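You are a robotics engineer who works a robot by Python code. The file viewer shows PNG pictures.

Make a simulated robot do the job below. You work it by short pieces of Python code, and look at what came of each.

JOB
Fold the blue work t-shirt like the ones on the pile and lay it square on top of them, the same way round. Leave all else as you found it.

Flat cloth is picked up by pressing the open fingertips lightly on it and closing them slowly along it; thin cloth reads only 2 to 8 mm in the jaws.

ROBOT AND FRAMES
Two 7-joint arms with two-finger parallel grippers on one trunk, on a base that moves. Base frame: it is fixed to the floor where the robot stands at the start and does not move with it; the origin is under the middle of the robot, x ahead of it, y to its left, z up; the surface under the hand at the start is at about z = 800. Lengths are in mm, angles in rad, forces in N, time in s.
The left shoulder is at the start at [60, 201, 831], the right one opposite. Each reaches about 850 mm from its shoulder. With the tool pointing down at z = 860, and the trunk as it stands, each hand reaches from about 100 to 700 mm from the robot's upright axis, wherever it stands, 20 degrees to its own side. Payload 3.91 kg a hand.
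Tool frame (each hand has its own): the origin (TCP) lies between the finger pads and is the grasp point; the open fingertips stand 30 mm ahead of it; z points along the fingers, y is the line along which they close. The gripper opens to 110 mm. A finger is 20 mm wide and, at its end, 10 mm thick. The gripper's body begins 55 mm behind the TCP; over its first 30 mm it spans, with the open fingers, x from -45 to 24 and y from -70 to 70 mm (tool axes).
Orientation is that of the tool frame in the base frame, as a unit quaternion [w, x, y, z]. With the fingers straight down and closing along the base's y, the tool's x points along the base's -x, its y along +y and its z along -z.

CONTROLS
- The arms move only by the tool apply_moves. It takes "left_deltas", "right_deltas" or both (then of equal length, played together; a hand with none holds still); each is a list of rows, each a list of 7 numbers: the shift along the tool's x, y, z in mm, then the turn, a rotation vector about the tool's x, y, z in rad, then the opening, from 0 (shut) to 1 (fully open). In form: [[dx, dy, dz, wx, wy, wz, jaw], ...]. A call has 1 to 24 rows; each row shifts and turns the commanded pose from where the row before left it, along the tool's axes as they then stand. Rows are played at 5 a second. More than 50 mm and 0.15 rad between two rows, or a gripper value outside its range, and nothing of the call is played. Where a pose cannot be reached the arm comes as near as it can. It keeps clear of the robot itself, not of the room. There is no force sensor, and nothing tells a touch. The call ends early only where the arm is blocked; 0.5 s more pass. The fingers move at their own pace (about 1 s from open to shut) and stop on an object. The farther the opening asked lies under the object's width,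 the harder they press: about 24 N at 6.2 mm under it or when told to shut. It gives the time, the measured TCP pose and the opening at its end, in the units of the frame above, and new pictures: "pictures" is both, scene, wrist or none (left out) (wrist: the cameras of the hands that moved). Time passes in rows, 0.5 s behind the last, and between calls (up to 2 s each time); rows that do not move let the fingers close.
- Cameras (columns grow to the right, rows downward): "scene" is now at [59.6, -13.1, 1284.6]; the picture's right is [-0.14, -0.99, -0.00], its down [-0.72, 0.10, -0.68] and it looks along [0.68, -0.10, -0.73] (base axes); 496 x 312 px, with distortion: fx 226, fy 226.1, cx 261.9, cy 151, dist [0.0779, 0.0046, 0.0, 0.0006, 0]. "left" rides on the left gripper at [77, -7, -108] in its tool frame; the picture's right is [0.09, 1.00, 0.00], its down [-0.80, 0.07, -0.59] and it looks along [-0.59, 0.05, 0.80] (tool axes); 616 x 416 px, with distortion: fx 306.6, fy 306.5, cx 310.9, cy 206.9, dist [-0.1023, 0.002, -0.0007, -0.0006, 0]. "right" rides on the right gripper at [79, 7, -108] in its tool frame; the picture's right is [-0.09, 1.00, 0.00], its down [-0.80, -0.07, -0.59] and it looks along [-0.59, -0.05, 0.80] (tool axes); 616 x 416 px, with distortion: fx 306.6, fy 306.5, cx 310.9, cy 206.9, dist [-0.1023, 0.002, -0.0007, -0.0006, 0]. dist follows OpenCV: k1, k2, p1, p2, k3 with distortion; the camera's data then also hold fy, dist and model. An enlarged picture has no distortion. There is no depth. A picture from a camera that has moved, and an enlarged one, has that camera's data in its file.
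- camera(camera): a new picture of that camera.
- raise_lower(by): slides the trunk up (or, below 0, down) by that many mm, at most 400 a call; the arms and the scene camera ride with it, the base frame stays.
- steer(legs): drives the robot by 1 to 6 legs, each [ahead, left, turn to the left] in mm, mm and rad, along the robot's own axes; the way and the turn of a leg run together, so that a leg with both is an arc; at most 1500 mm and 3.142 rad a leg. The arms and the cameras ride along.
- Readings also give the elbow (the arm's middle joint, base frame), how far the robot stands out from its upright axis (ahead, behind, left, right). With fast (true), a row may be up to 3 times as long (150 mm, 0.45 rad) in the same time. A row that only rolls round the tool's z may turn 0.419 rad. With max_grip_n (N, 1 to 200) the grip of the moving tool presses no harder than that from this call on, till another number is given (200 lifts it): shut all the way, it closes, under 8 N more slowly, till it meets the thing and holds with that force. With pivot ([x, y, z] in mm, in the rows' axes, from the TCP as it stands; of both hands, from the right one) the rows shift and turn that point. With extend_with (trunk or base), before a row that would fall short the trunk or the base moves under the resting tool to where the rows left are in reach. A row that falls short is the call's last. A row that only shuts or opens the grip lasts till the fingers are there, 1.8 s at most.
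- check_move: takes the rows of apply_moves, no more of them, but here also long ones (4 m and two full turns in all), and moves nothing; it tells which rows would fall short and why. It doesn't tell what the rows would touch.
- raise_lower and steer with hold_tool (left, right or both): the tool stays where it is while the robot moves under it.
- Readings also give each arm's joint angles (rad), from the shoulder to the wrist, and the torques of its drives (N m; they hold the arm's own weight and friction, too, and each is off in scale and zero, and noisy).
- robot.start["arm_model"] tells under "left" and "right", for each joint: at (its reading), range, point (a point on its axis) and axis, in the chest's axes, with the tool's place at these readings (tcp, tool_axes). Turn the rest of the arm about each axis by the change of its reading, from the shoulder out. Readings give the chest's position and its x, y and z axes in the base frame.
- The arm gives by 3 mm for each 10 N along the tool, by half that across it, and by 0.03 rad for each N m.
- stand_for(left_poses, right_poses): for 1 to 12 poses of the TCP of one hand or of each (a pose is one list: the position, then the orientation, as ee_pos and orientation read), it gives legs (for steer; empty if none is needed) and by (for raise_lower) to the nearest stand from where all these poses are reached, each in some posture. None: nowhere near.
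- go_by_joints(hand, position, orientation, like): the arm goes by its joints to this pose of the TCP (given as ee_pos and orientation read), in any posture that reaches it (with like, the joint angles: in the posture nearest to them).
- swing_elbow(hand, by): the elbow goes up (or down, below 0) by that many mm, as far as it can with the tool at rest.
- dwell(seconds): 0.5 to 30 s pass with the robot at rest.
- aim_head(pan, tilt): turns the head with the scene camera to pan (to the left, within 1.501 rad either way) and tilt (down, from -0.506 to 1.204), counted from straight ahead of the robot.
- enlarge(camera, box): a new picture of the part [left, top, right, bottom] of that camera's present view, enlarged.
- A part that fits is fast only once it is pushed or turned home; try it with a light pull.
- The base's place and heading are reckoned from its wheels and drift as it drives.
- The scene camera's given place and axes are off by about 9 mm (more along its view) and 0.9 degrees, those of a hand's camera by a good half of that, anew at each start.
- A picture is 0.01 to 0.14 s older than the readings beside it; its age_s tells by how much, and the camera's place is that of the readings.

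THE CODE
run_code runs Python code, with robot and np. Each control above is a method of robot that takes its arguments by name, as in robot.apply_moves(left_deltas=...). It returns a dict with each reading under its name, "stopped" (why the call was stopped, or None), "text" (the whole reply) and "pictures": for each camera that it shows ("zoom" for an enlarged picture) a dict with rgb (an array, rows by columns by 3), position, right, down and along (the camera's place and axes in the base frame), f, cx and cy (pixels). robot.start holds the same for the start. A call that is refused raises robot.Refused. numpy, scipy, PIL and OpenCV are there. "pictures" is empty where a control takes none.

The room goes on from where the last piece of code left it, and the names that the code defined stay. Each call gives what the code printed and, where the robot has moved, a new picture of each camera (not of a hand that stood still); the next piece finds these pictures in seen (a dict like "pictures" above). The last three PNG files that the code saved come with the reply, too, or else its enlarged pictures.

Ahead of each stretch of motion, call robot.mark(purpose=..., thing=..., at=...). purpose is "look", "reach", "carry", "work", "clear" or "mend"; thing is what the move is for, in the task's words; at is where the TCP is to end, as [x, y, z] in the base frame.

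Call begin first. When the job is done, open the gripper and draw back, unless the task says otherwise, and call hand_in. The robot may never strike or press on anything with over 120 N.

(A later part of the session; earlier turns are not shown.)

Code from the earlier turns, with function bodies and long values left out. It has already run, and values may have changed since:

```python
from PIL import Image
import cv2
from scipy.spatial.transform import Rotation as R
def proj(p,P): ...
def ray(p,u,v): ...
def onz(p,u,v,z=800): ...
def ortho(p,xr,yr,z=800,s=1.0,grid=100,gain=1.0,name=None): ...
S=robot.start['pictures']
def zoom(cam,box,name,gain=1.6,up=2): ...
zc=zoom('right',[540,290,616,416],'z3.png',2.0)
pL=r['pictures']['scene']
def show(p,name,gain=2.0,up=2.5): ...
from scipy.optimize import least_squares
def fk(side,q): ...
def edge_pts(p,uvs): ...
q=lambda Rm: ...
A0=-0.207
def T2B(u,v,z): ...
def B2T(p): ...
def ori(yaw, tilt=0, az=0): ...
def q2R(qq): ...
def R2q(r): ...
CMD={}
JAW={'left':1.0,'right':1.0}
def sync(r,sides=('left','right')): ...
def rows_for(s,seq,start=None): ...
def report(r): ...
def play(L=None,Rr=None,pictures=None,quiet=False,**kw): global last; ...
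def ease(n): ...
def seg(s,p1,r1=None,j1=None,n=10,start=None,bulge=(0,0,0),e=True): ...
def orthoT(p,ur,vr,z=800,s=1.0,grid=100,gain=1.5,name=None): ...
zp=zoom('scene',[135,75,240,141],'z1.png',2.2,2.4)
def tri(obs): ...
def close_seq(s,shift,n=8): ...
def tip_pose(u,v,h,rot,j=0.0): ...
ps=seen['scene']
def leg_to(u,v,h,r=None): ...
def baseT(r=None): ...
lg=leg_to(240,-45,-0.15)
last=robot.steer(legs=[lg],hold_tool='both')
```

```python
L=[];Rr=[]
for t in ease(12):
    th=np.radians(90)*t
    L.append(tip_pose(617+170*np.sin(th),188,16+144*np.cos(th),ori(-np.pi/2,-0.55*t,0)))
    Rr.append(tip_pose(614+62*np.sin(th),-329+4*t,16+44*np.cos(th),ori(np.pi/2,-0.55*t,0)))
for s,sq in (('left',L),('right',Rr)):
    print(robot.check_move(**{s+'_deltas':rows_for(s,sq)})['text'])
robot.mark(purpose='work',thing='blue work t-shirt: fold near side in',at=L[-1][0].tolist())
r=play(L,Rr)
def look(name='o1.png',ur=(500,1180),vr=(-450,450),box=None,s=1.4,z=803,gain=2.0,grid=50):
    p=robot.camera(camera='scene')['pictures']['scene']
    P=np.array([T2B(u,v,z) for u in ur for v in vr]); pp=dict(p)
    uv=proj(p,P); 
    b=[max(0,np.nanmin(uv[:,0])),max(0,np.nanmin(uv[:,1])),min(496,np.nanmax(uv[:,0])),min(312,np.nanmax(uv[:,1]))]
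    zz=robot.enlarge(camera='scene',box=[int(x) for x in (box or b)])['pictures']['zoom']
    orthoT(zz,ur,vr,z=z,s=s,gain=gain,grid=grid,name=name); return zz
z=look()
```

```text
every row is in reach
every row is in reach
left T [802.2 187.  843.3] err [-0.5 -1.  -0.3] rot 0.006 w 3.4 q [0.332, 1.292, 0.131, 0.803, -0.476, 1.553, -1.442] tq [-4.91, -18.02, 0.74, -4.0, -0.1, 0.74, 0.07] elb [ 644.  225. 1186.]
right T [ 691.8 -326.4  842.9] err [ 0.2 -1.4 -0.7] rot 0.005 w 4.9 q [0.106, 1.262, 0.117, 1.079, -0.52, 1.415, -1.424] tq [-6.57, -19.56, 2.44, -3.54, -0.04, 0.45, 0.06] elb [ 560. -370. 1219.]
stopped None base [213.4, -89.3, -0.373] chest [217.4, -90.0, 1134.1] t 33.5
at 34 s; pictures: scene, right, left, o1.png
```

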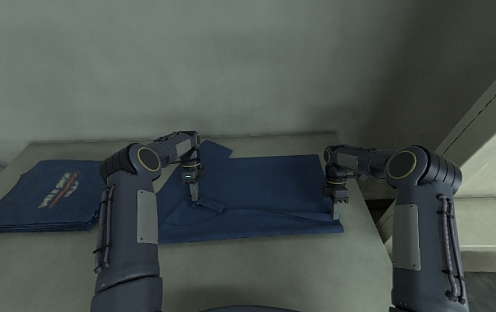

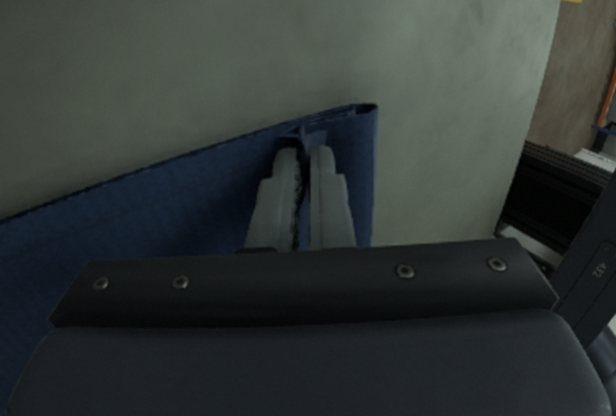

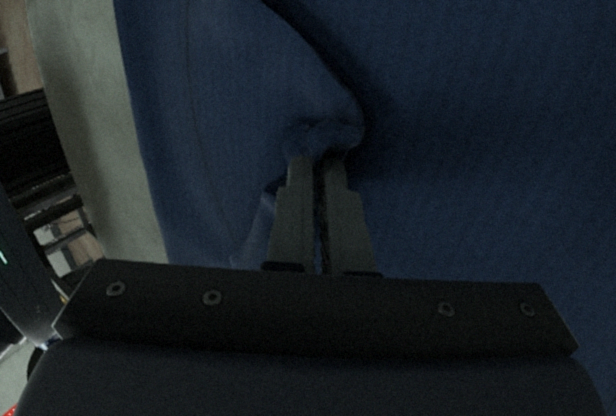

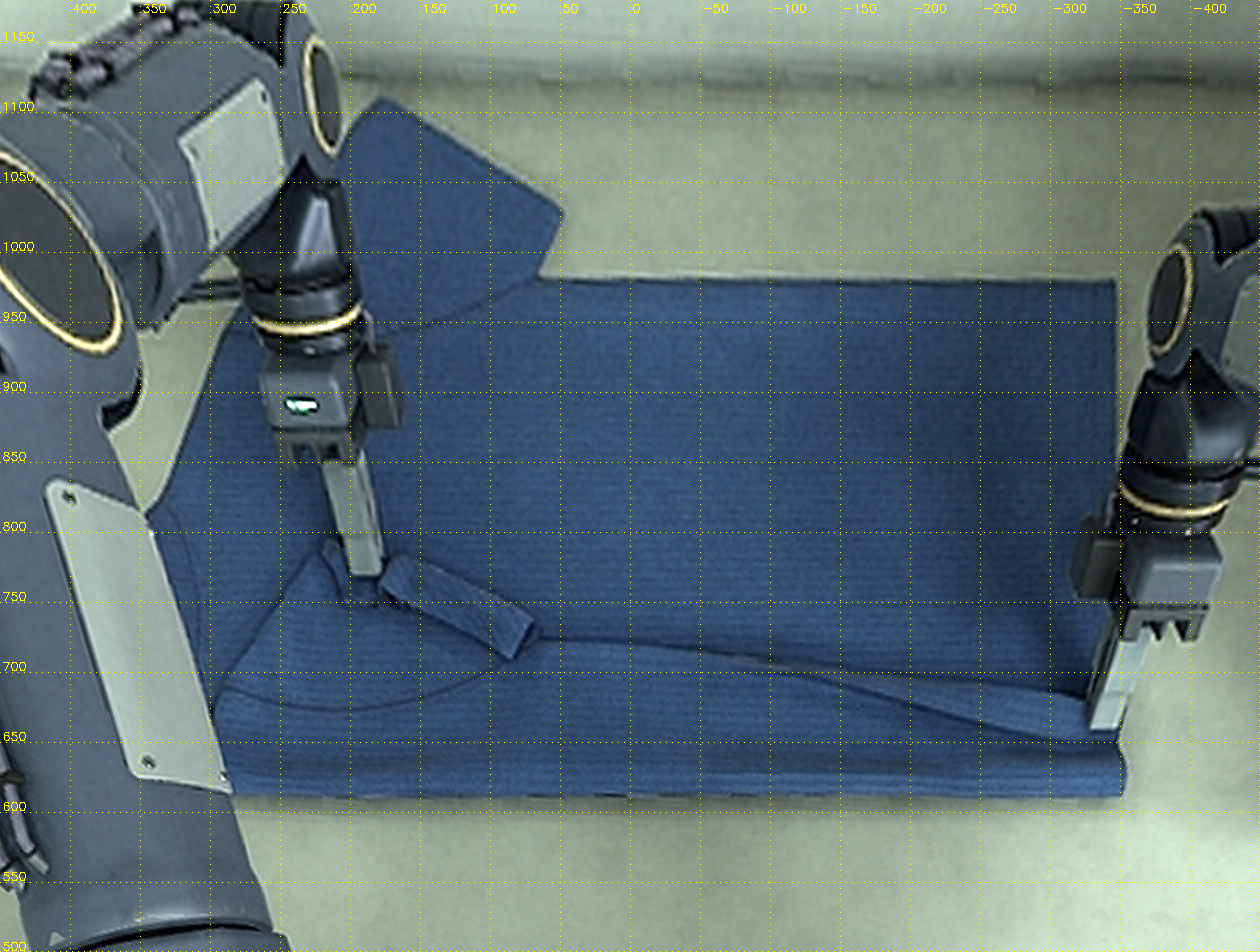

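```python
robot.mark(purpose='clear',thing='blue work t-shirt: near flap',at=T2B(870,188,890).tolist())
def rel(u,v,yaw,tilt):
    sq=[]
    for du,h,j,tt in ((2,17,10,1),(6,19,20,1),(12,22,30,1),(24,25,40,0.95),(40,30,40,0.85),(58,42,40,0.7),(76,60,40,0.5)):
        sq.append(tip_pose(u+du,v,h,ori(yaw,tilt*tt,0),j/110))
    return sq
r=play(rel(787,188,-np.pi/2,-0.55),rel(676,-325,np.pi/2,-0.55))
z=look()
```

```text
left T [871.4 186.3 891.3] err [ 0.3 -1.7  0.4] rot 0.003 w 40.3 q [0.29, 1.215, 0.145, 0.728, -0.49, 1.438, -1.457] tq [-5.83, -18.06, 1.38, -5.66, 0.0, 0.73, -0.03] elb [ 639.  220. 1214.]
right T [ 760.4 -326.1  890.9] err [ 0.2 -1.1  0. ] rot 0.004 w 39.5 q [0.07, 1.166, 0.15, 1.031, -0.538, 1.299, -1.438] tq [-7.11, -19.84, 2.87, -4.3, 0.09, 0.24, 0.02] elb [ 550. -367. 1252.]
stopped None base [213.3, -89.3, -0.373] chest [217.3, -90.0, 1134.0] t 35.4
at 35 s; pictures: scene, right, left, o1.png
```

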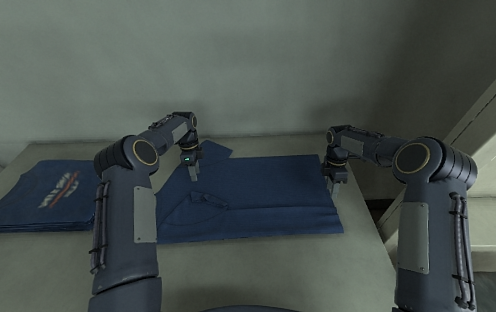

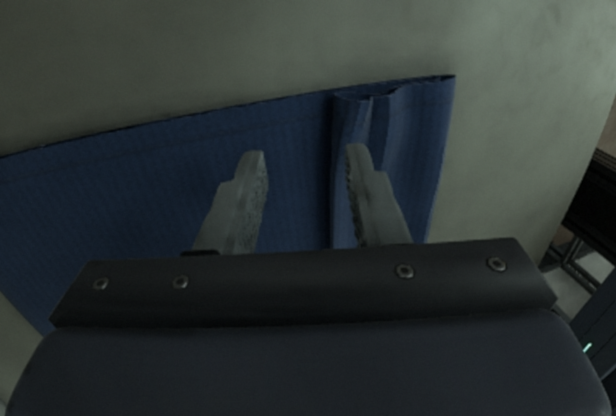

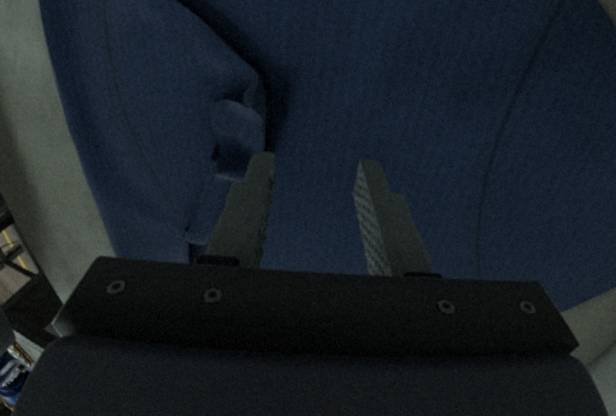

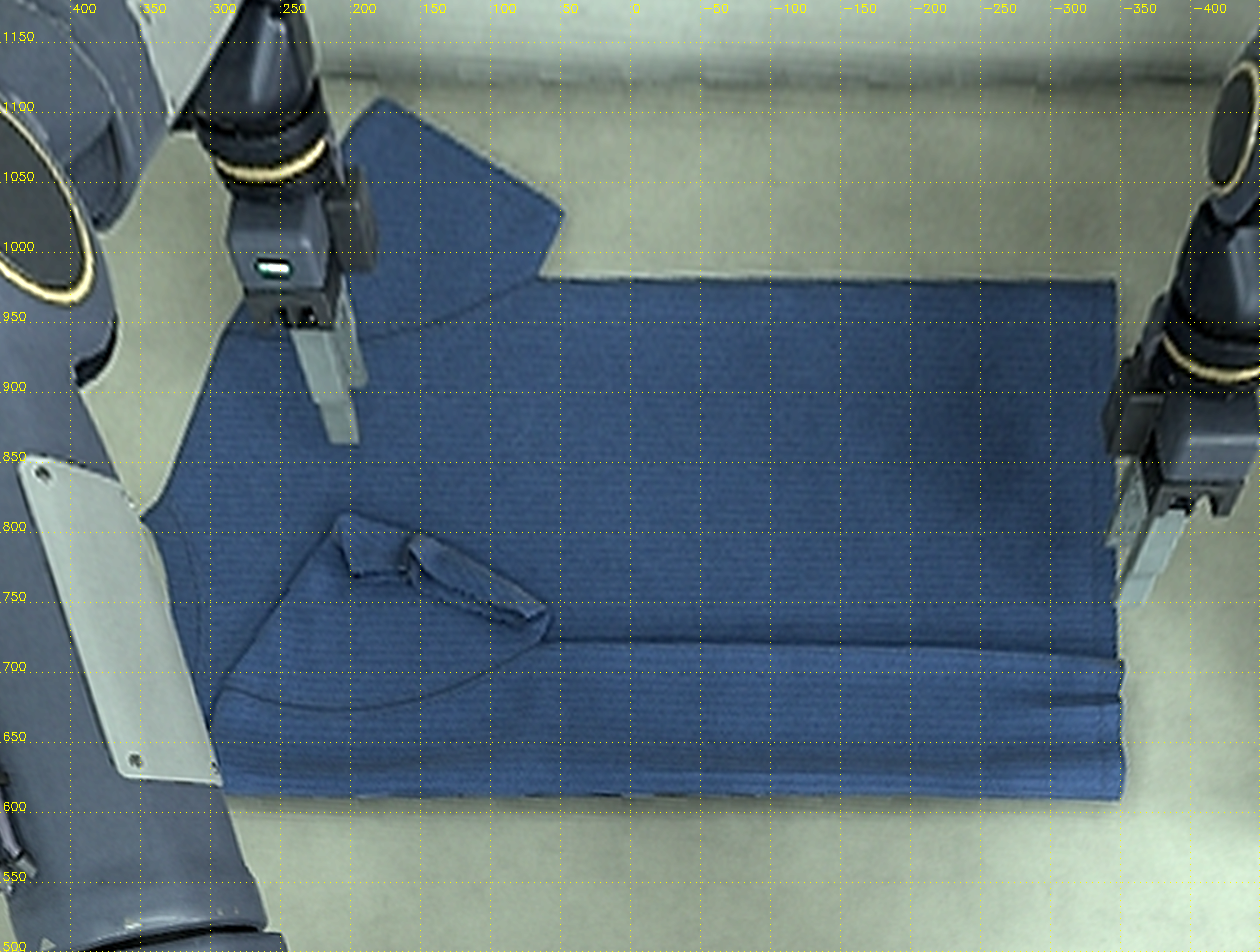

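```python
z1=zoom('scene',[165,170,245,220],'z1.png',2.4,2)
z2=zoom('left',[120,20,380,260],'z2.png',3.5,1.6)
z3=zoom('right',[280,50,480,200],'z3.png',3,1.6)
```

```text
at 35 s; pictures: z1.png, z2.png, z3.png
```

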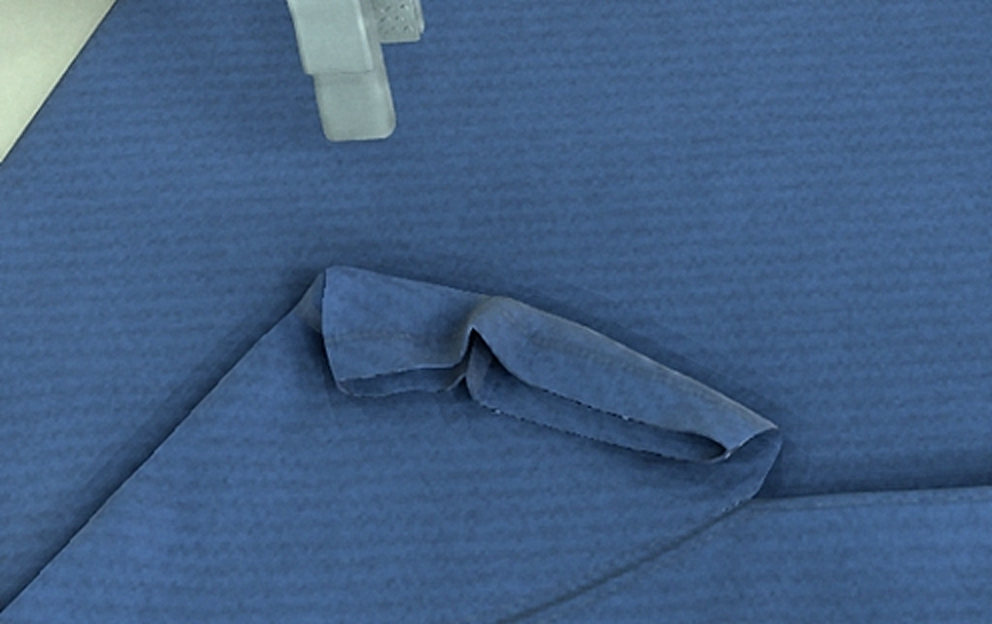

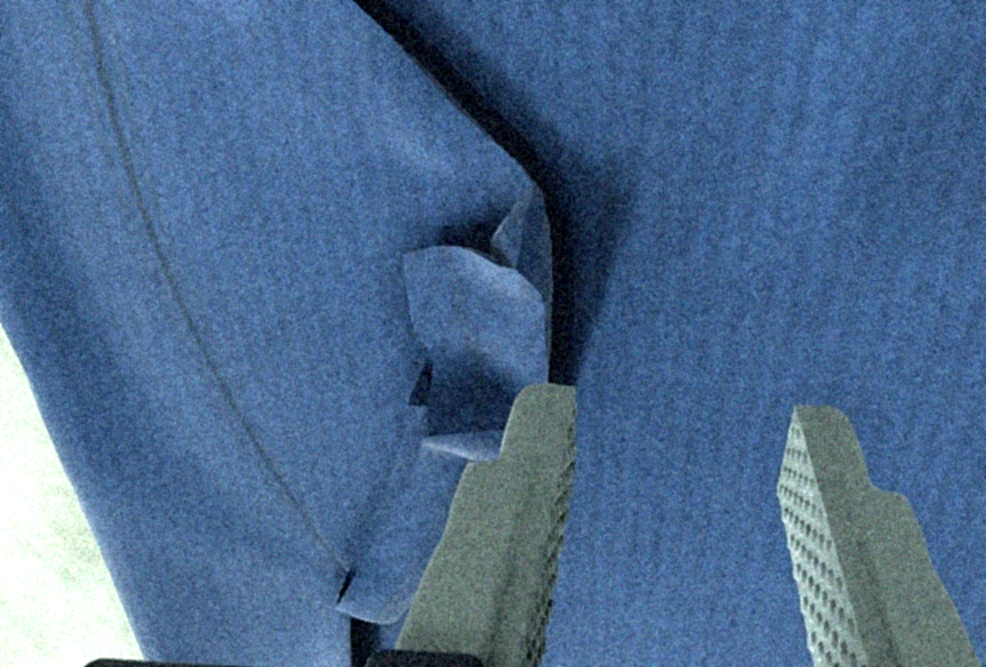

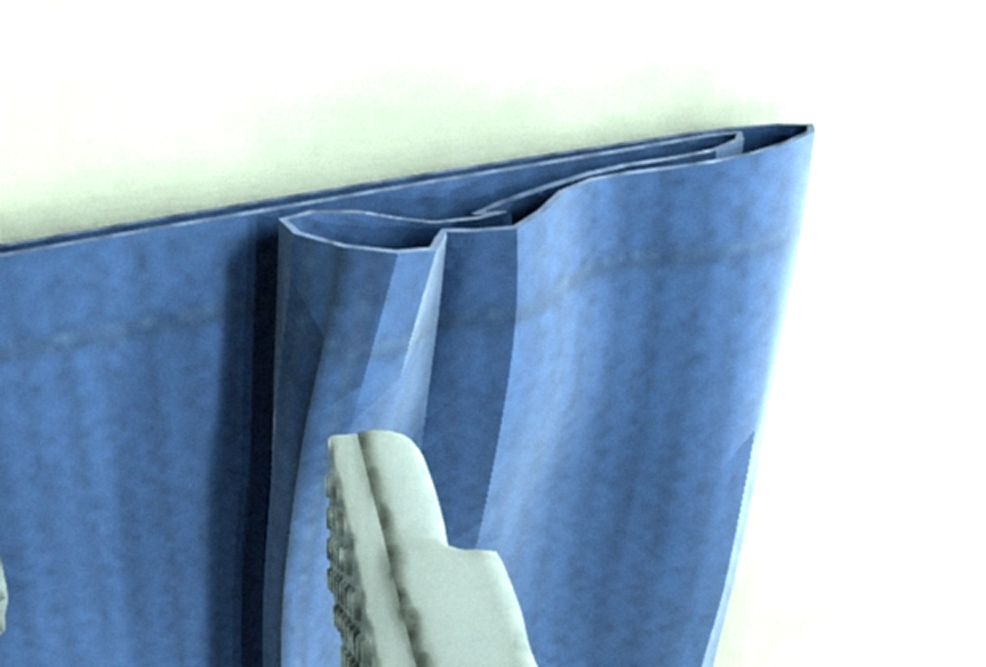

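```python
def tipcorners(r,s):
    p=np.array(r[s+'_ee_pos']); Rr_=q2R(r[s+'_orientation']); w=r[s+'_gripper_width']/2
    return np.array([p+Rr_.apply([x,sg*(w+d),30]) for sg in (1,-1) for d in (0,10) for x in (-10,10)])
def overlay(z,pts,name,gain=2.2,up=2):
    im=np.clip(z['rgb']*float(gain),0,255).astype(np.uint8); im=cv2.resize(im,None,fx=up,fy=up,interpolation=cv2.INTER_CUBIC)
    for u,v in proj(z,pts):
        if np.isfinite(u): cv2.circle(im,(int((u+.5)*up),int((v+.5)*up)),3,(255,0,0),-1)
    if name: Image.fromarray(im).save(name)
    return im
zA=robot.enlarge(camera='scene',box=[155,150,238,202])['pictures']['zoom']
zB=robot.enlarge(camera='scene',box=[295,160,378,212])['pictures']['zoom']
rA=last
overlay(zA,tipcorners(last,'left'),'z1.png'); overlay(zB,tipcorners(last,'right'),'z2.png')
overlay(S['scene'],np.vstack([tipcorners(robot.start,'left'),tipcorners(robot.start,'right'),[T2B(386,195,800),T2B(469,60,801),T2B(514,-338.5,801)]]),'z3.png',1.8,3);
```

```text
at 35 s; pictures: z1.png, z2.png, z3.png
```

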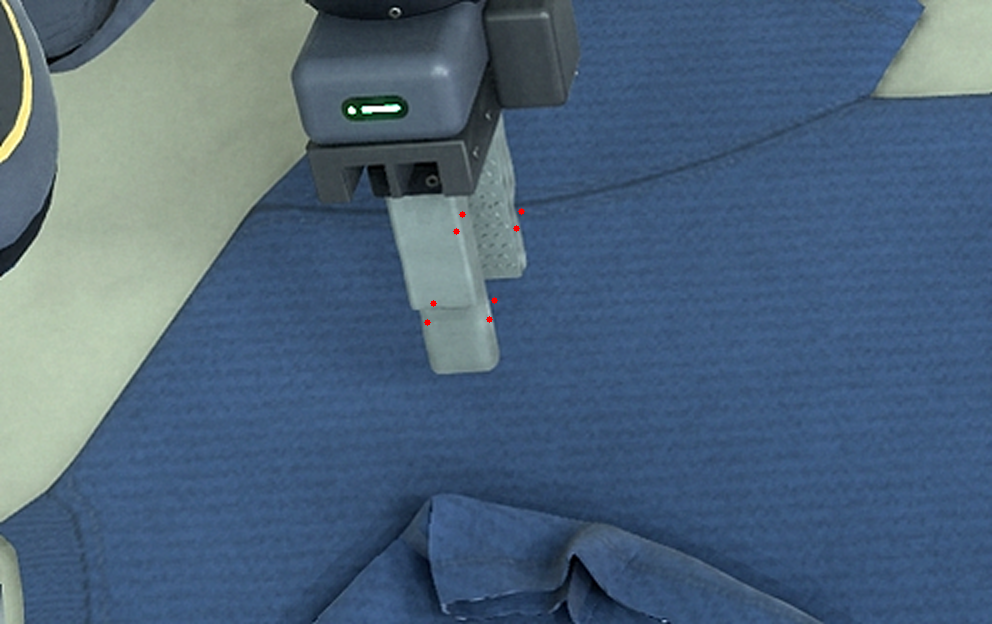

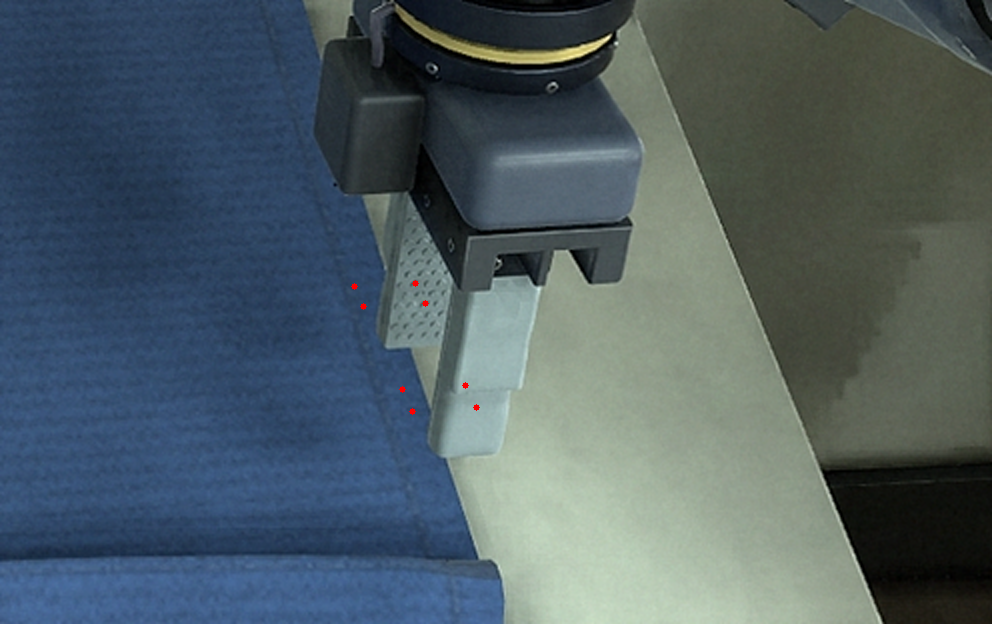

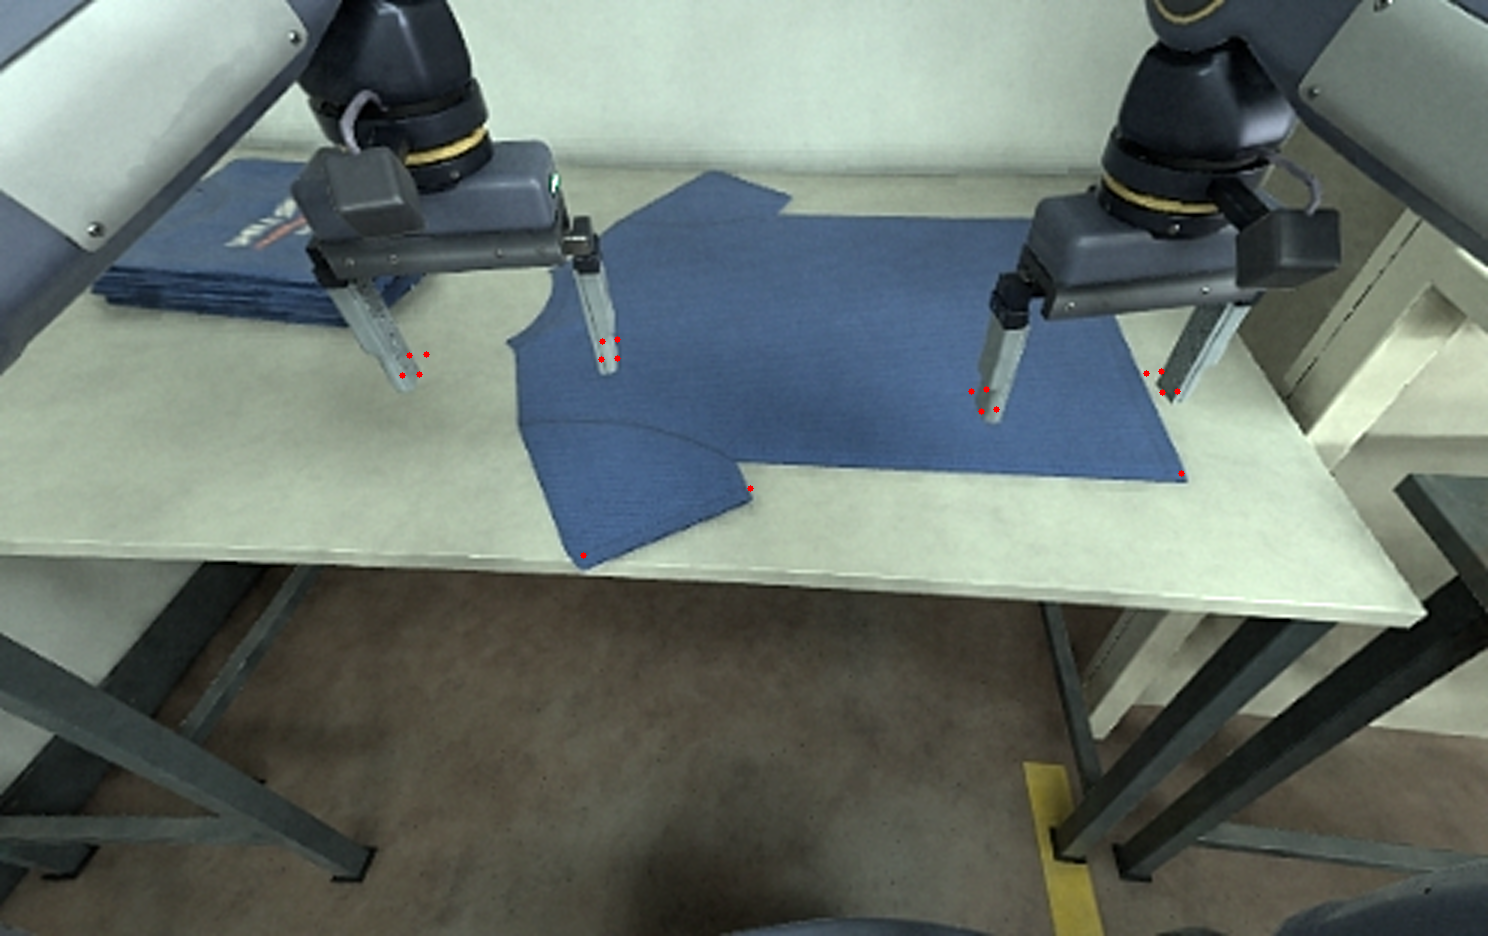

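```python
def nearest(z,pts,uv,up):
    q_=(proj(z,pts)+.5)*up; return pts[np.argmin(np.linalg.norm(q_-np.array(uv),axis=1))]
obs=[]
tl=tipcorners(rA,'left'); tr=tipcorners(rA,'right')
for z_,pts,pairs in ((zA,tl,[((427,322),(432,373)),((489,320),(498,370)),((516,228),(524,276))]),(zB,tr,[((412,411),(438,457)),((476,407),(502,454)),((363,307),(386,349))])):
    for a,b in pairs: obs.append((z_,nearest(z_,pts,a,2),np.array(b)/2-.5,1/1.5))
ts=np.vstack([tipcorners(robot.start,'left'),tipcorners(robot.start,'right')]); sc=S['scene']
for a1,a2,b in (((402,375),(419,374),(407,390)),((601,359),(618,358),(608,374)),((982,411),(996,409),(992,422)),((1162,392),(1178,391),(1174,402))):
    obs.append((sc,(nearest(sc,ts,a1,3)+nearest(sc,ts,a2,3))/2,np.array(b)/3-.5,1/0.6))
for P,b in ((T2B(386,195,800),(582,570)),(T2B(469,60,801),(752,499)),(T2B(514,-338.5,801),(1187,482))): obs.append((sc,P,np.array(b)/3-.5,1/0.7))
def corr(p,x):
    M=np.stack([p['right'],p['down'],p['along']],1); M2=M@R.from_rotvec(x[3:]).as_matrix()
    q_=dict(p); q_['position']=p['position']+M@x[:3]; q_['right'],q_['down'],q_['along']=M2.T; return q_
def res(x): return np.concatenate([(proj(corr(p,x),P)-uv)*w for p,P,uv,w in obs]+[x[:3]/8,x[3:]/0.012])
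sol=least_squares(res,np.zeros(6),x_scale=[1,1,1,.001,.001,.001]); XS=sol.x; print(XS.round(4),res(XS).round(1))
cs=lambda p:corr(p,XS)
def look(name='o1.png',ur=(500,1180),vr=(-450,450),box=None,s=1.4,z=803,gain=2.0,grid=50):
    p=robot.camera(camera='scene')['pictures']['scene']
    P=np.array([T2B(u,v,z) for u in ur for v in vr]); uv=proj(cs(p),P)
    b=[max(0,np.nanmin(uv[:,0])),max(0,np.nanmin(uv[:,1])),min(496,np.nanmax(uv[:,0])),min(312,np.nanmax(uv[:,1]))]
    zz=cs(robot.enlarge(camera='scene',box=[int(x) for x in (box or b)])['pictures']['zoom'])
    orthoT(zz,ur,vr,z=z,s=s,gain=gain,grid=grid,name=name); return zz
z=look()
print('lip',tri([(cs(z1),336/2,383/2),(z2,405/1.6,255/1.6)]),tri([(cs(z1),724/2,459/2),(z2,338/1.6,606/1.6)]))
zP=look('o2.png',(640,1040),(460,900),z=857,s=2.2)
print('print',tri([(cs(zp),487/2.4,440/2.4),(cs(S['scene']),28+645/992*84,45+432/624*53)]),tri([(cs(zp),406/2.4,418/2.4),(cs(S['scene']),28+526/992*84,45+428/624*53)]),tri([(cs(zp),487/2.4,440/2.4),(zc,1103/2,300/2)]),tri([(cs(zp),406/2.4,418/2.4),(zc,1170/2,310/2)]))
orthoT(cs(zp),(640,1040),(460,900),z=857,s=2.2,grid=50,gain=2.2,name='o3.png');
```

```text
[ 3.52   -3.0003  5.7803  0.0125 -0.0078  0.0066] [ 0.9 -0.  -0.2 -0.2  0.3  0.5 -1.  -0.1 -0.5 -0.5 -0.3  0.3  0.   0.2
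 -0.6 -0.7 -0.1  0.   1.  -0.1  0.4  0.  -0.   0.7  0.8  0.4  0.4 -0.4
  0.7  1.  -0.6  0.6]
lip (array([779.2, 197.4, 819.1]), [0.2, 0.2]) (array([741.9,  73.1, 826.4]), [2.4, 2.4])
print (array([747.9, 643.3, 876.9]), [3.4, 3.4]) (array([764.7, 694.5, 865.4]), [2.2, 2.2]) (array([776.1, 662.1, 856.8]), [2.6, 2.6]) (array([784.3, 707.1, 853.5]), [3.4, 3.4])
at 35 s; pictures: o1.png, o2.png, o3.png
```

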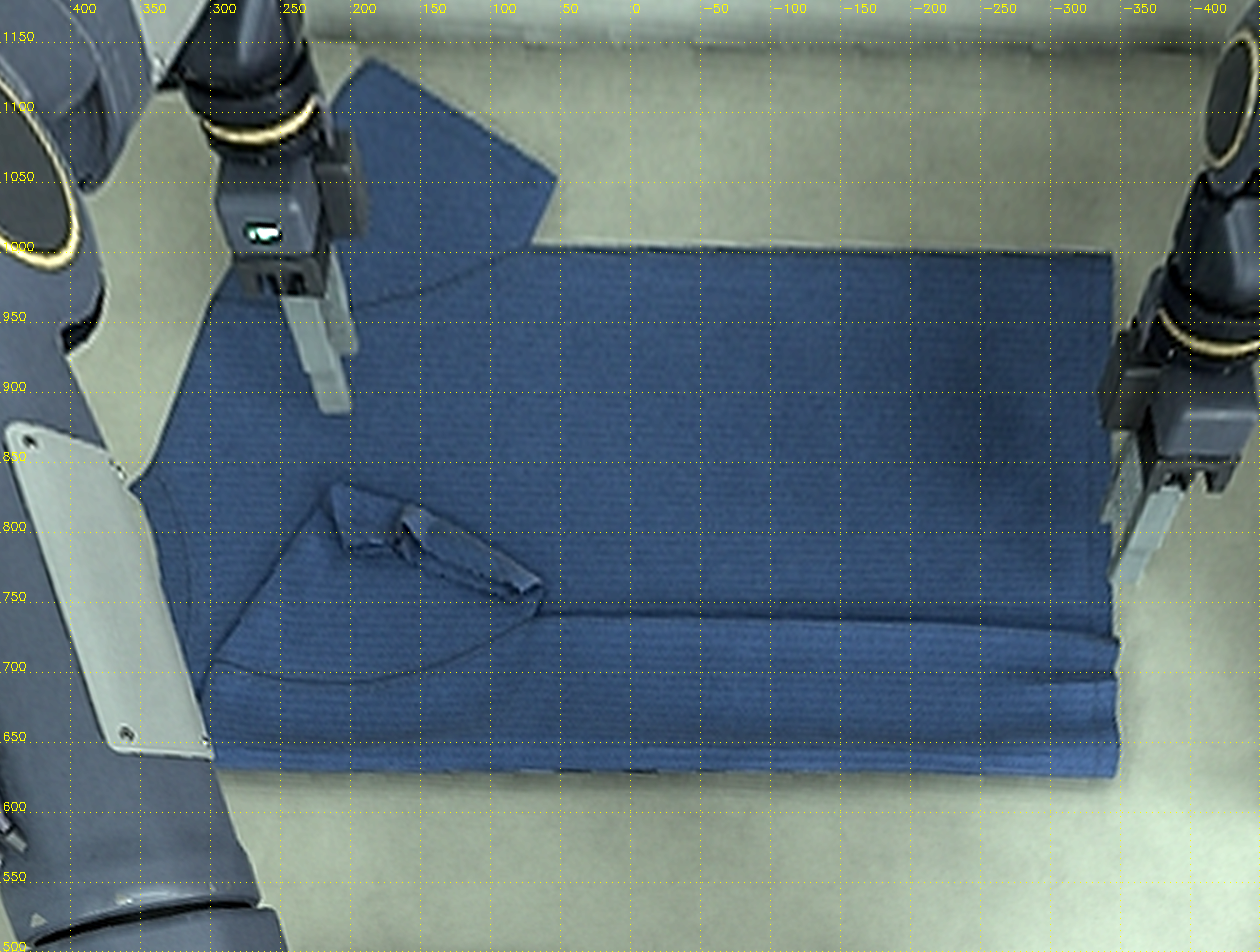

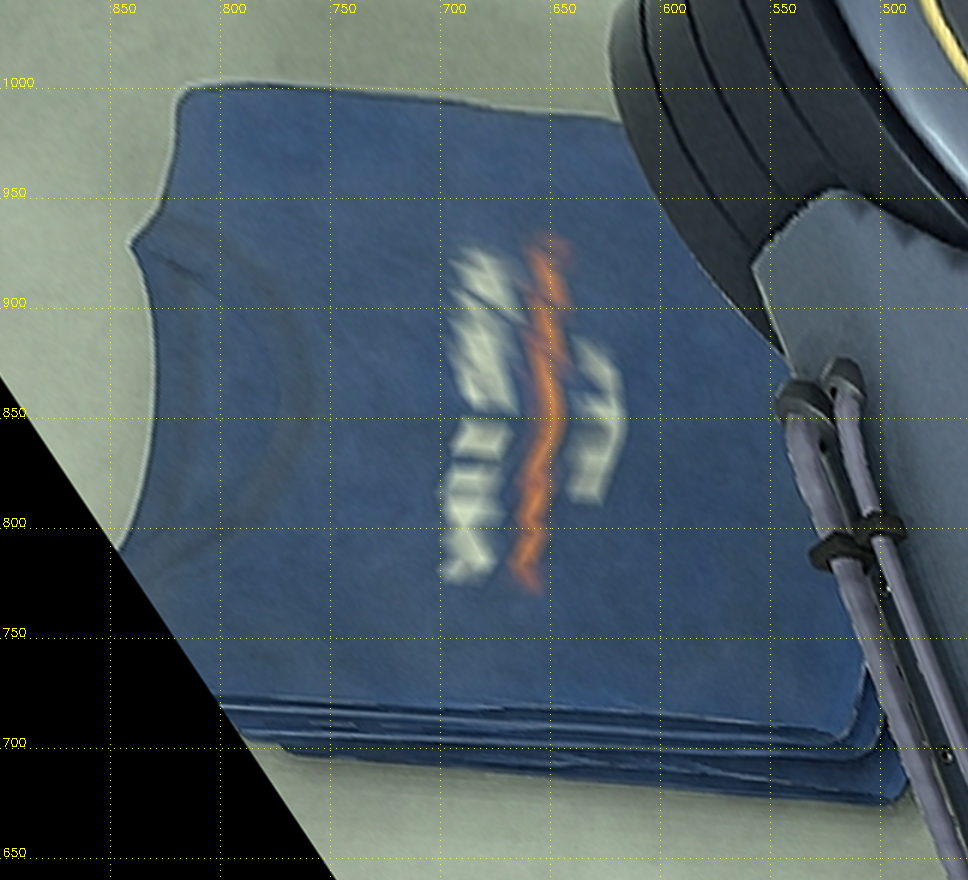

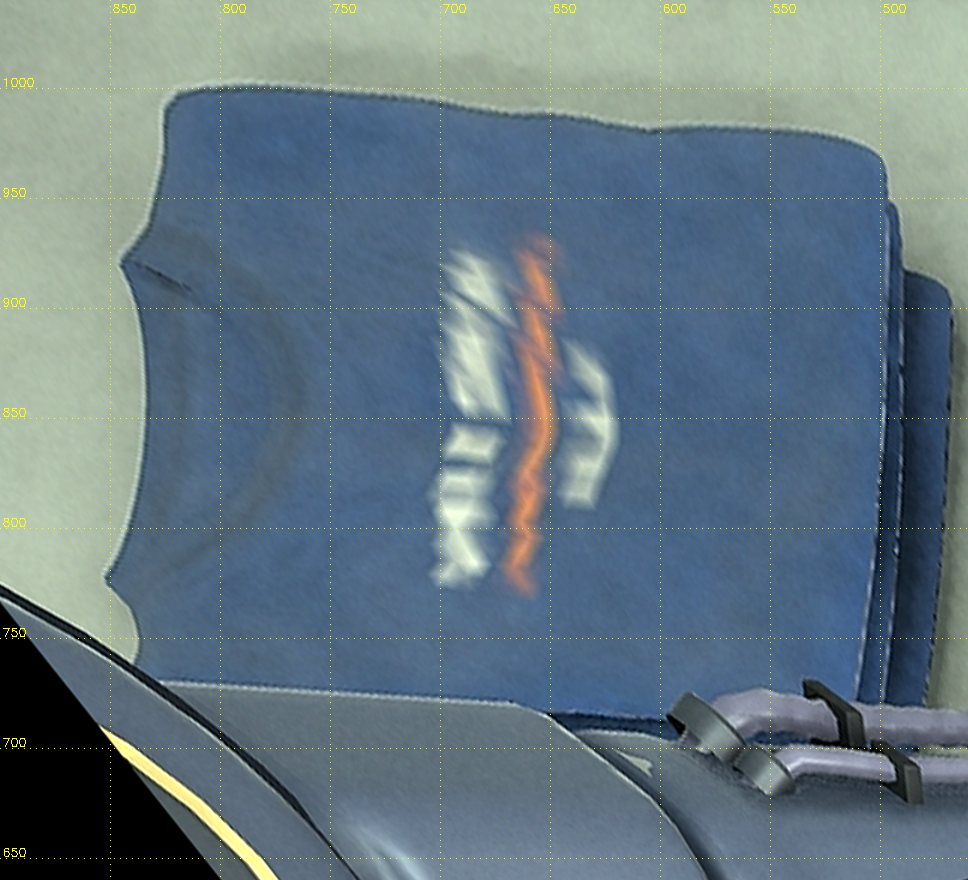

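```python
from scipy.interpolate import PchipInterpolator
def through(s,keys,start=None):
    # keys: (row index, (pos,rot,jaw)); smooth path through them
    p0,r0,j0=start if start else (*CMD[s],JAW[s])
    ks=[0]+[k for k,_ in keys]; P=np.array([p0]+[e[0] for _,e in keys]); J=[j0]+[e[2] for _,e in keys]
    from scipy.spatial.transform import Slerp
    sl=Slerp(ks,R.concatenate([r0]+[e[1] for _,e in keys])); f=PchipInterpolator(ks,P)
    return [(f(i),sl(i),float(np.clip(np.interp(i,ks,J),0,1))) for i in range(1,ks[-1]+1)]
def maxstep(s,sq):
    a=np.array(rows_for(s,sq)); return np.linalg.norm(a[:,:3],axis=1).max().round(1),np.linalg.norm(a[:,3:6],axis=1).max().round(3)
yw=np.radians(-122); j=40/110
L=through('left',[(4,tip_pose(742,192,48,ori(np.radians(-112),-0.08,0),j)),(7,tip_pose(731,195,7,ori(yw),j)),(13,tip_pose(826,136,6,ori(yw),j)),(16,tip_pose(880,130,45,ori(yw),j))])
print(maxstep('left',L), robot.check_move(left_deltas=rows_for('left',L))['text'])
robot.mark(purpose='mend',thing='blue work t-shirt: smooth the turned-back cuff',at=L[-1][0].tolist())
r=play(L)
z=look()
```

```text
(np.float64(45.0), np.float64(0.108)) every row is in reach
left T [879.7 128.1 876.6] err [-0.3 -1.9 -0.4] rot 0.003 w 40.3 q [0.272, 1.112, 0.241, 1.07, -0.674, 1.018, -1.763] tq [-5.27, -17.23, 1.75, -4.91, -0.24, 0.07, 0.15] elb [ 628.  225. 1247.]
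right T [ 760.5 -326.2  890.8] err [ 0.3 -1.2 -0.1] rot 0.004 w 39.5 q [0.07, 1.168, 0.15, 1.031, -0.536, 1.299, -1.438] tq [-6.77, -20.08, 2.51, -4.12, 0.02, 0.24, 0.07] elb [ 550. -367. 1252.]
stopped None base [213.4, -89.3, -0.373] chest [217.5, -90.1, 1134.0] t 39.1
at 39 s; pictures: scene, left, o1.png
```

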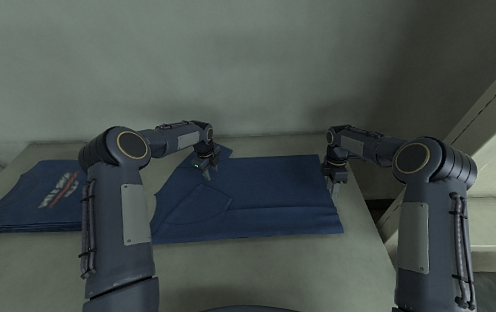

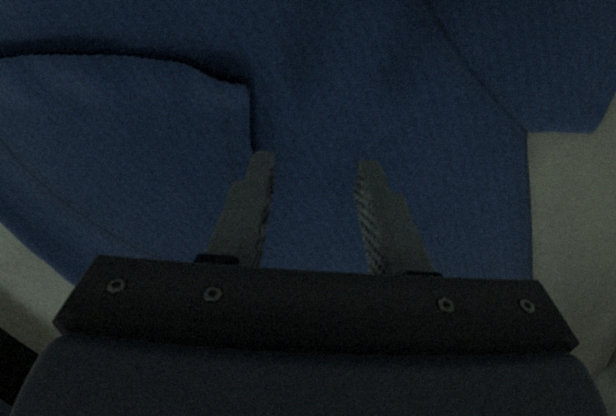

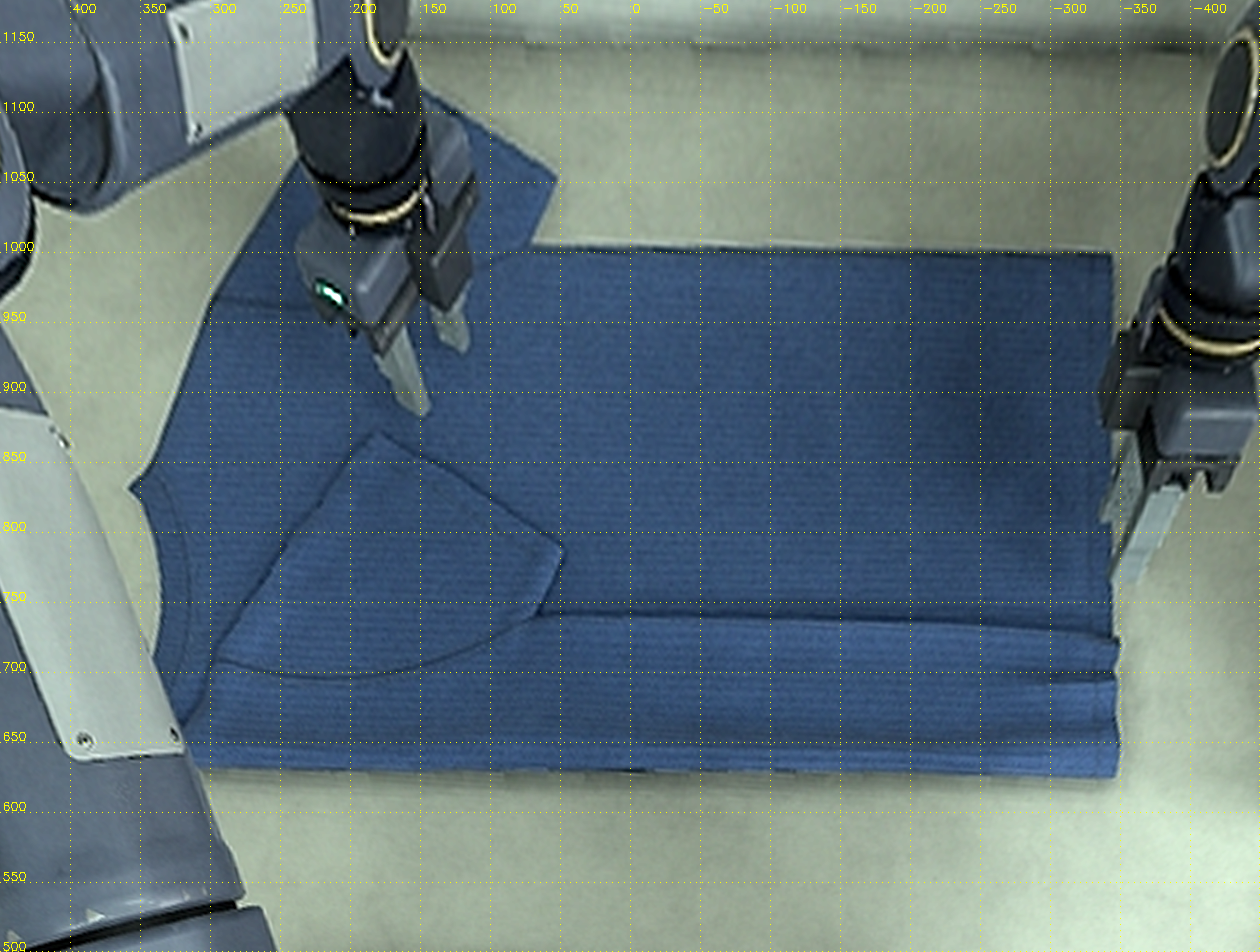

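```python
robot.mark(purpose='reach',thing='blue work t-shirt: far sleeve and hem corner',at=T2B(1068,135,834).tolist())
lg=leg_to(360,-45,-0.17); print(lg)
last=robot.steer(legs=[lg]); sync(last); report(last); print(baseT())
for uv in [(147,89),(128,47)]:
    p=cs(ps); d=B2T(ray(p,*uv)); o=B2T(p['position']); print(uv,[(o+d*(v-o[1])/d[1]).round().tolist() for v in (1190,1210,1230)])
orthoT(cs(pL),(-300,200),(1000,1450),z=0,s=1,gain=2.5,name='o2.png')
z=look(ur=(560,1200))
```

```text
[131.1777296768191, 20.7612378548066, -0.0040000000000000036]
left T [1008.   127.4  876.1] err [0. 0. 0.] rot 0.0 w 40.3 q [0.272, 1.112, 0.241, 1.072, -0.674, 1.016, -1.761] tq [-5.77, -17.61, 2.34, -4.43, -0.19, 0.02, 0.05] elb [ 756.  224. 1247.]
right T [ 887.5 -327.3  890.4] err [0. 0. 0.] rot 0.0 w 39.5 q [0.07, 1.168, 0.15, 1.03, -0.536, 1.3, -1.438] tq [-6.94, -20.56, 2.68, -3.78, 0.0, 0.18, 0.05] elb [ 677. -368. 1251.]
stopped None base [337.3, -112.2, -0.374] chest [342.6, -116.2, 1134.0] t 40.8
(array([353.2, -40.5]), -0.167)
(147, 89) [[1151.0, 1190.0, 671.0], [1169.0, 1210.0, 657.0], [1188.0, 1230.0, 642.0]]
(128, 47) [[1151.0, 1190.0, 942.0], [1170.0, 1210.0, 932.0], [1188.0, 1230.0, 923.0]]
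at 41 s; pictures: scene, right, left, o2.png, o1.png
```

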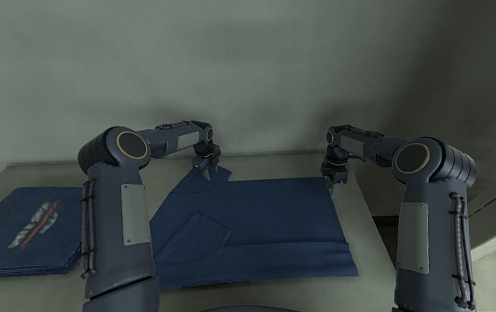

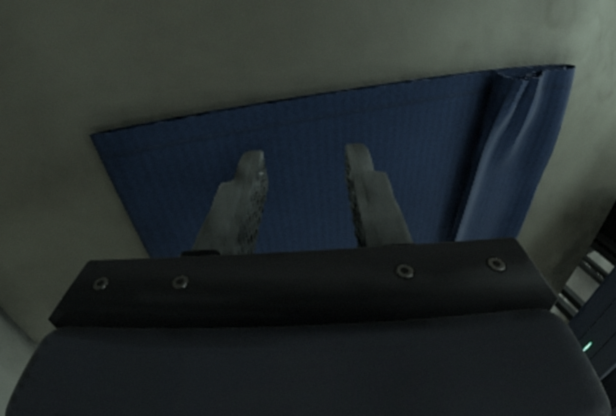

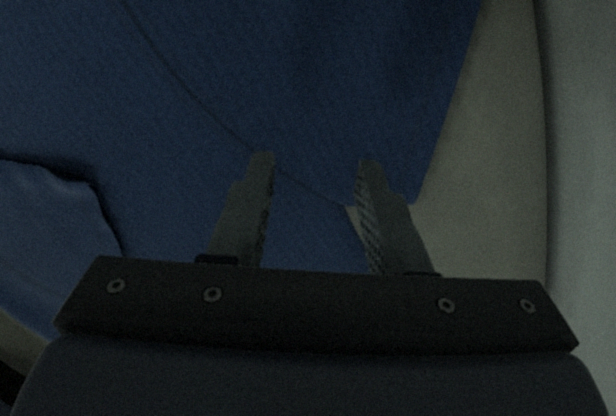

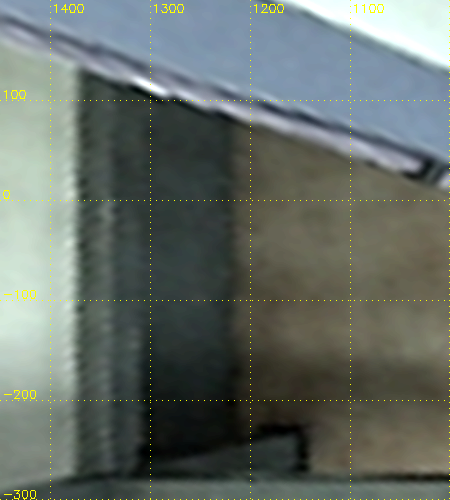

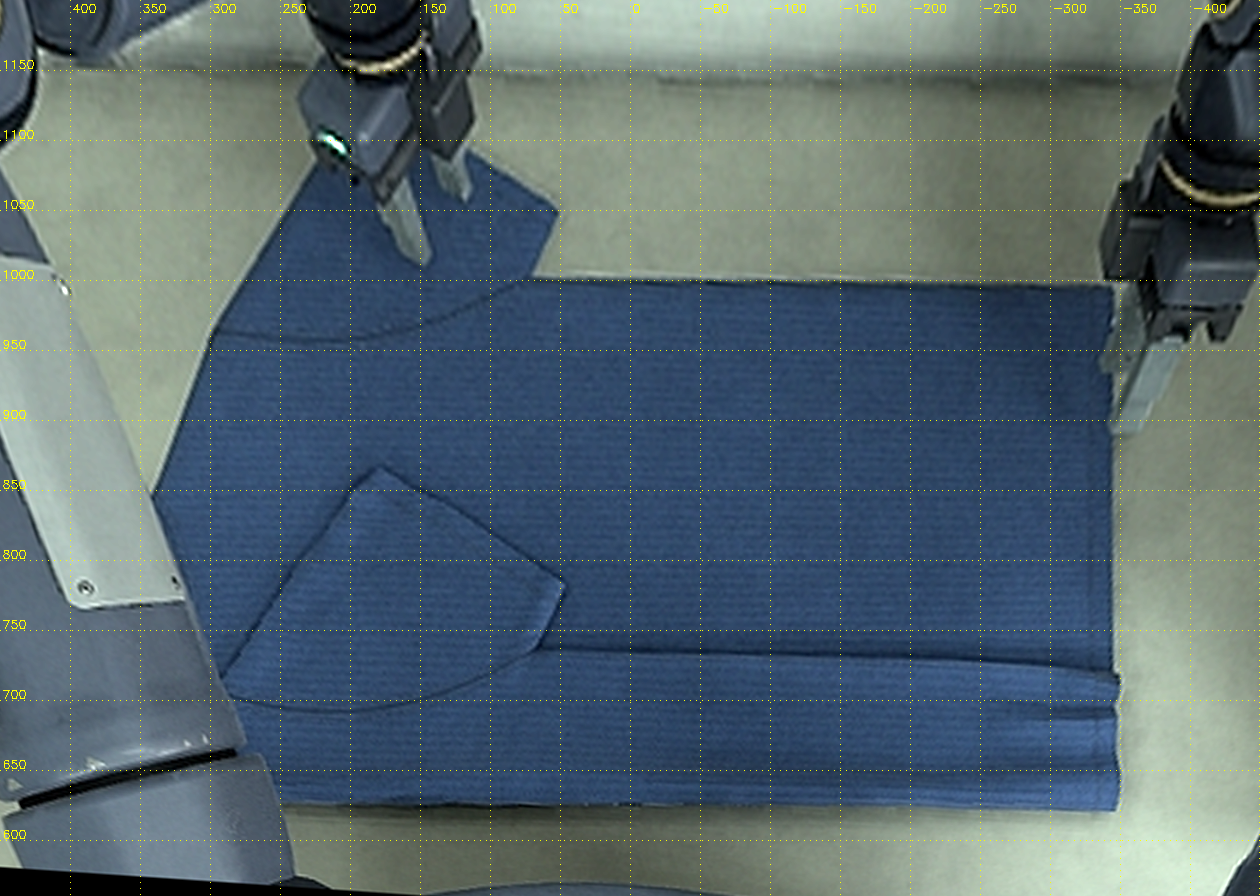

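```python
print(B2T(onz(seen['right'],91,135,802)).round(1),B2T(onz(seen['right'],575,66,804)).round(1),B2T(onz(seen['left'],417,203,802)).round(1),B2T(onz(seen['left'],345,205,802)).round(1))
j=40/110
L=through('left',[(4,(T2B(1062,141,856),ori(yw),j)),(7,(T2B(1068,142,835),ori(yw),j)),(9,(T2B(1068,142,828),ori(yw),j))])
Rr=through('right',[(4,(T2B(955,-325,858),ori(np.pi/2),j)),(7,(T2B(963,-324,835),ori(np.pi/2),j)),(9,(T2B(963,-324,828),ori(np.pi/2),j))])
ok=True
for s,sq in (('left',L),('right',Rr)):
    t=robot.check_move(**{s+'_deltas':rows_for(s,sq)})['text']; print(maxstep(s,sq),t); ok&=t.startswith('every')
if ok: r=play(L,Rr)
```

```text
[ 997.  -348.4  802. ] [ 613.3 -342.9  804. ] [1054.3   47.7  802. ] [1006.1   70.3  802. ]
(np.float64(20.2), np.float64(0.001)) every row is in reach
(np.float64(25.2), np.float64(0.07)) every row is in reach
left T [1068.   142.2  832.7] err [-0.   0.2  4.7] rot 0.007 w 40.3 q [0.271, 1.4, 0.257, 0.56, -0.648, 1.175, -1.953] tq [-4.47, -14.85, 0.35, -3.8, -0.42, 0.07, -0.02] elb [ 781.  195. 1158.]
right T [ 963.3 -324.2  832.2] err [ 0.3 -0.2  4.2] rot 0.003 w 39.9 q [0.079, 1.335, 0.148, 0.848, -0.585, 1.028, -1.456] tq [-5.93, -17.39, 1.75, -3.25, -0.13, -0.68, 0.02] elb [ 696. -356. 1200.]
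stopped None base [337.2, -112.2, -0.374] chest [341.0, -115.7, 1134.3] t 43.1
at 43 s; pictures: scene, right, left
```

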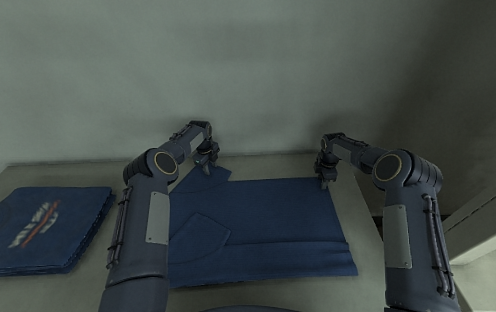

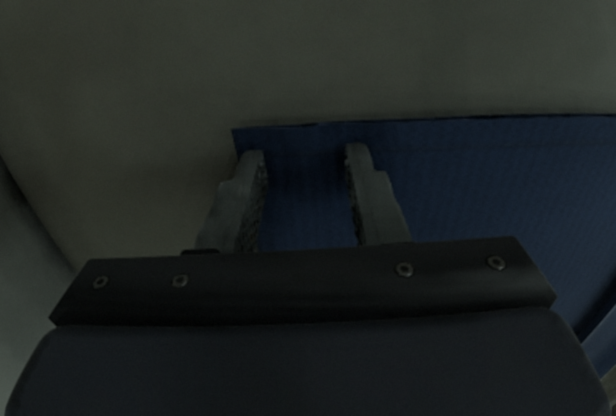

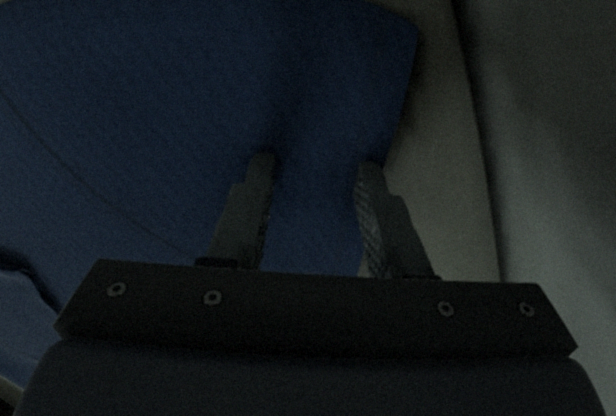

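```python
r=play(close_seq('left',T2B(-14.3,9.1,0)),close_seq('right',T2B(-17,0,0)))
```

```text
left T [1055.   150.6  832.8] err [ 1.3 -0.5  4.8] rot 0.006 w 3.8 q [0.298, 1.335, 0.25, 0.691, -0.651, 1.115, -1.923] tq [-3.99, -14.08, 0.33, -3.19, -0.26, 0.73, 0.02] elb [ 776.  210. 1175.]
right T [ 947.8 -324.2  832.4] err [ 1.8 -0.2  4.4] rot 0.008 w 4.9 q [0.084, 1.279, 0.136, 0.969, -0.599, 0.96, -1.422] tq [-5.1, -15.24, 0.68, -1.39, -0.11, 0.08, 0.09] elb [ 690. -363. 1216.]
stopped None base [337.2, -112.2, -0.374] chest [341.4, -115.8, 1134.1] t 45.1
at 45 s; pictures: scene, right, left
```

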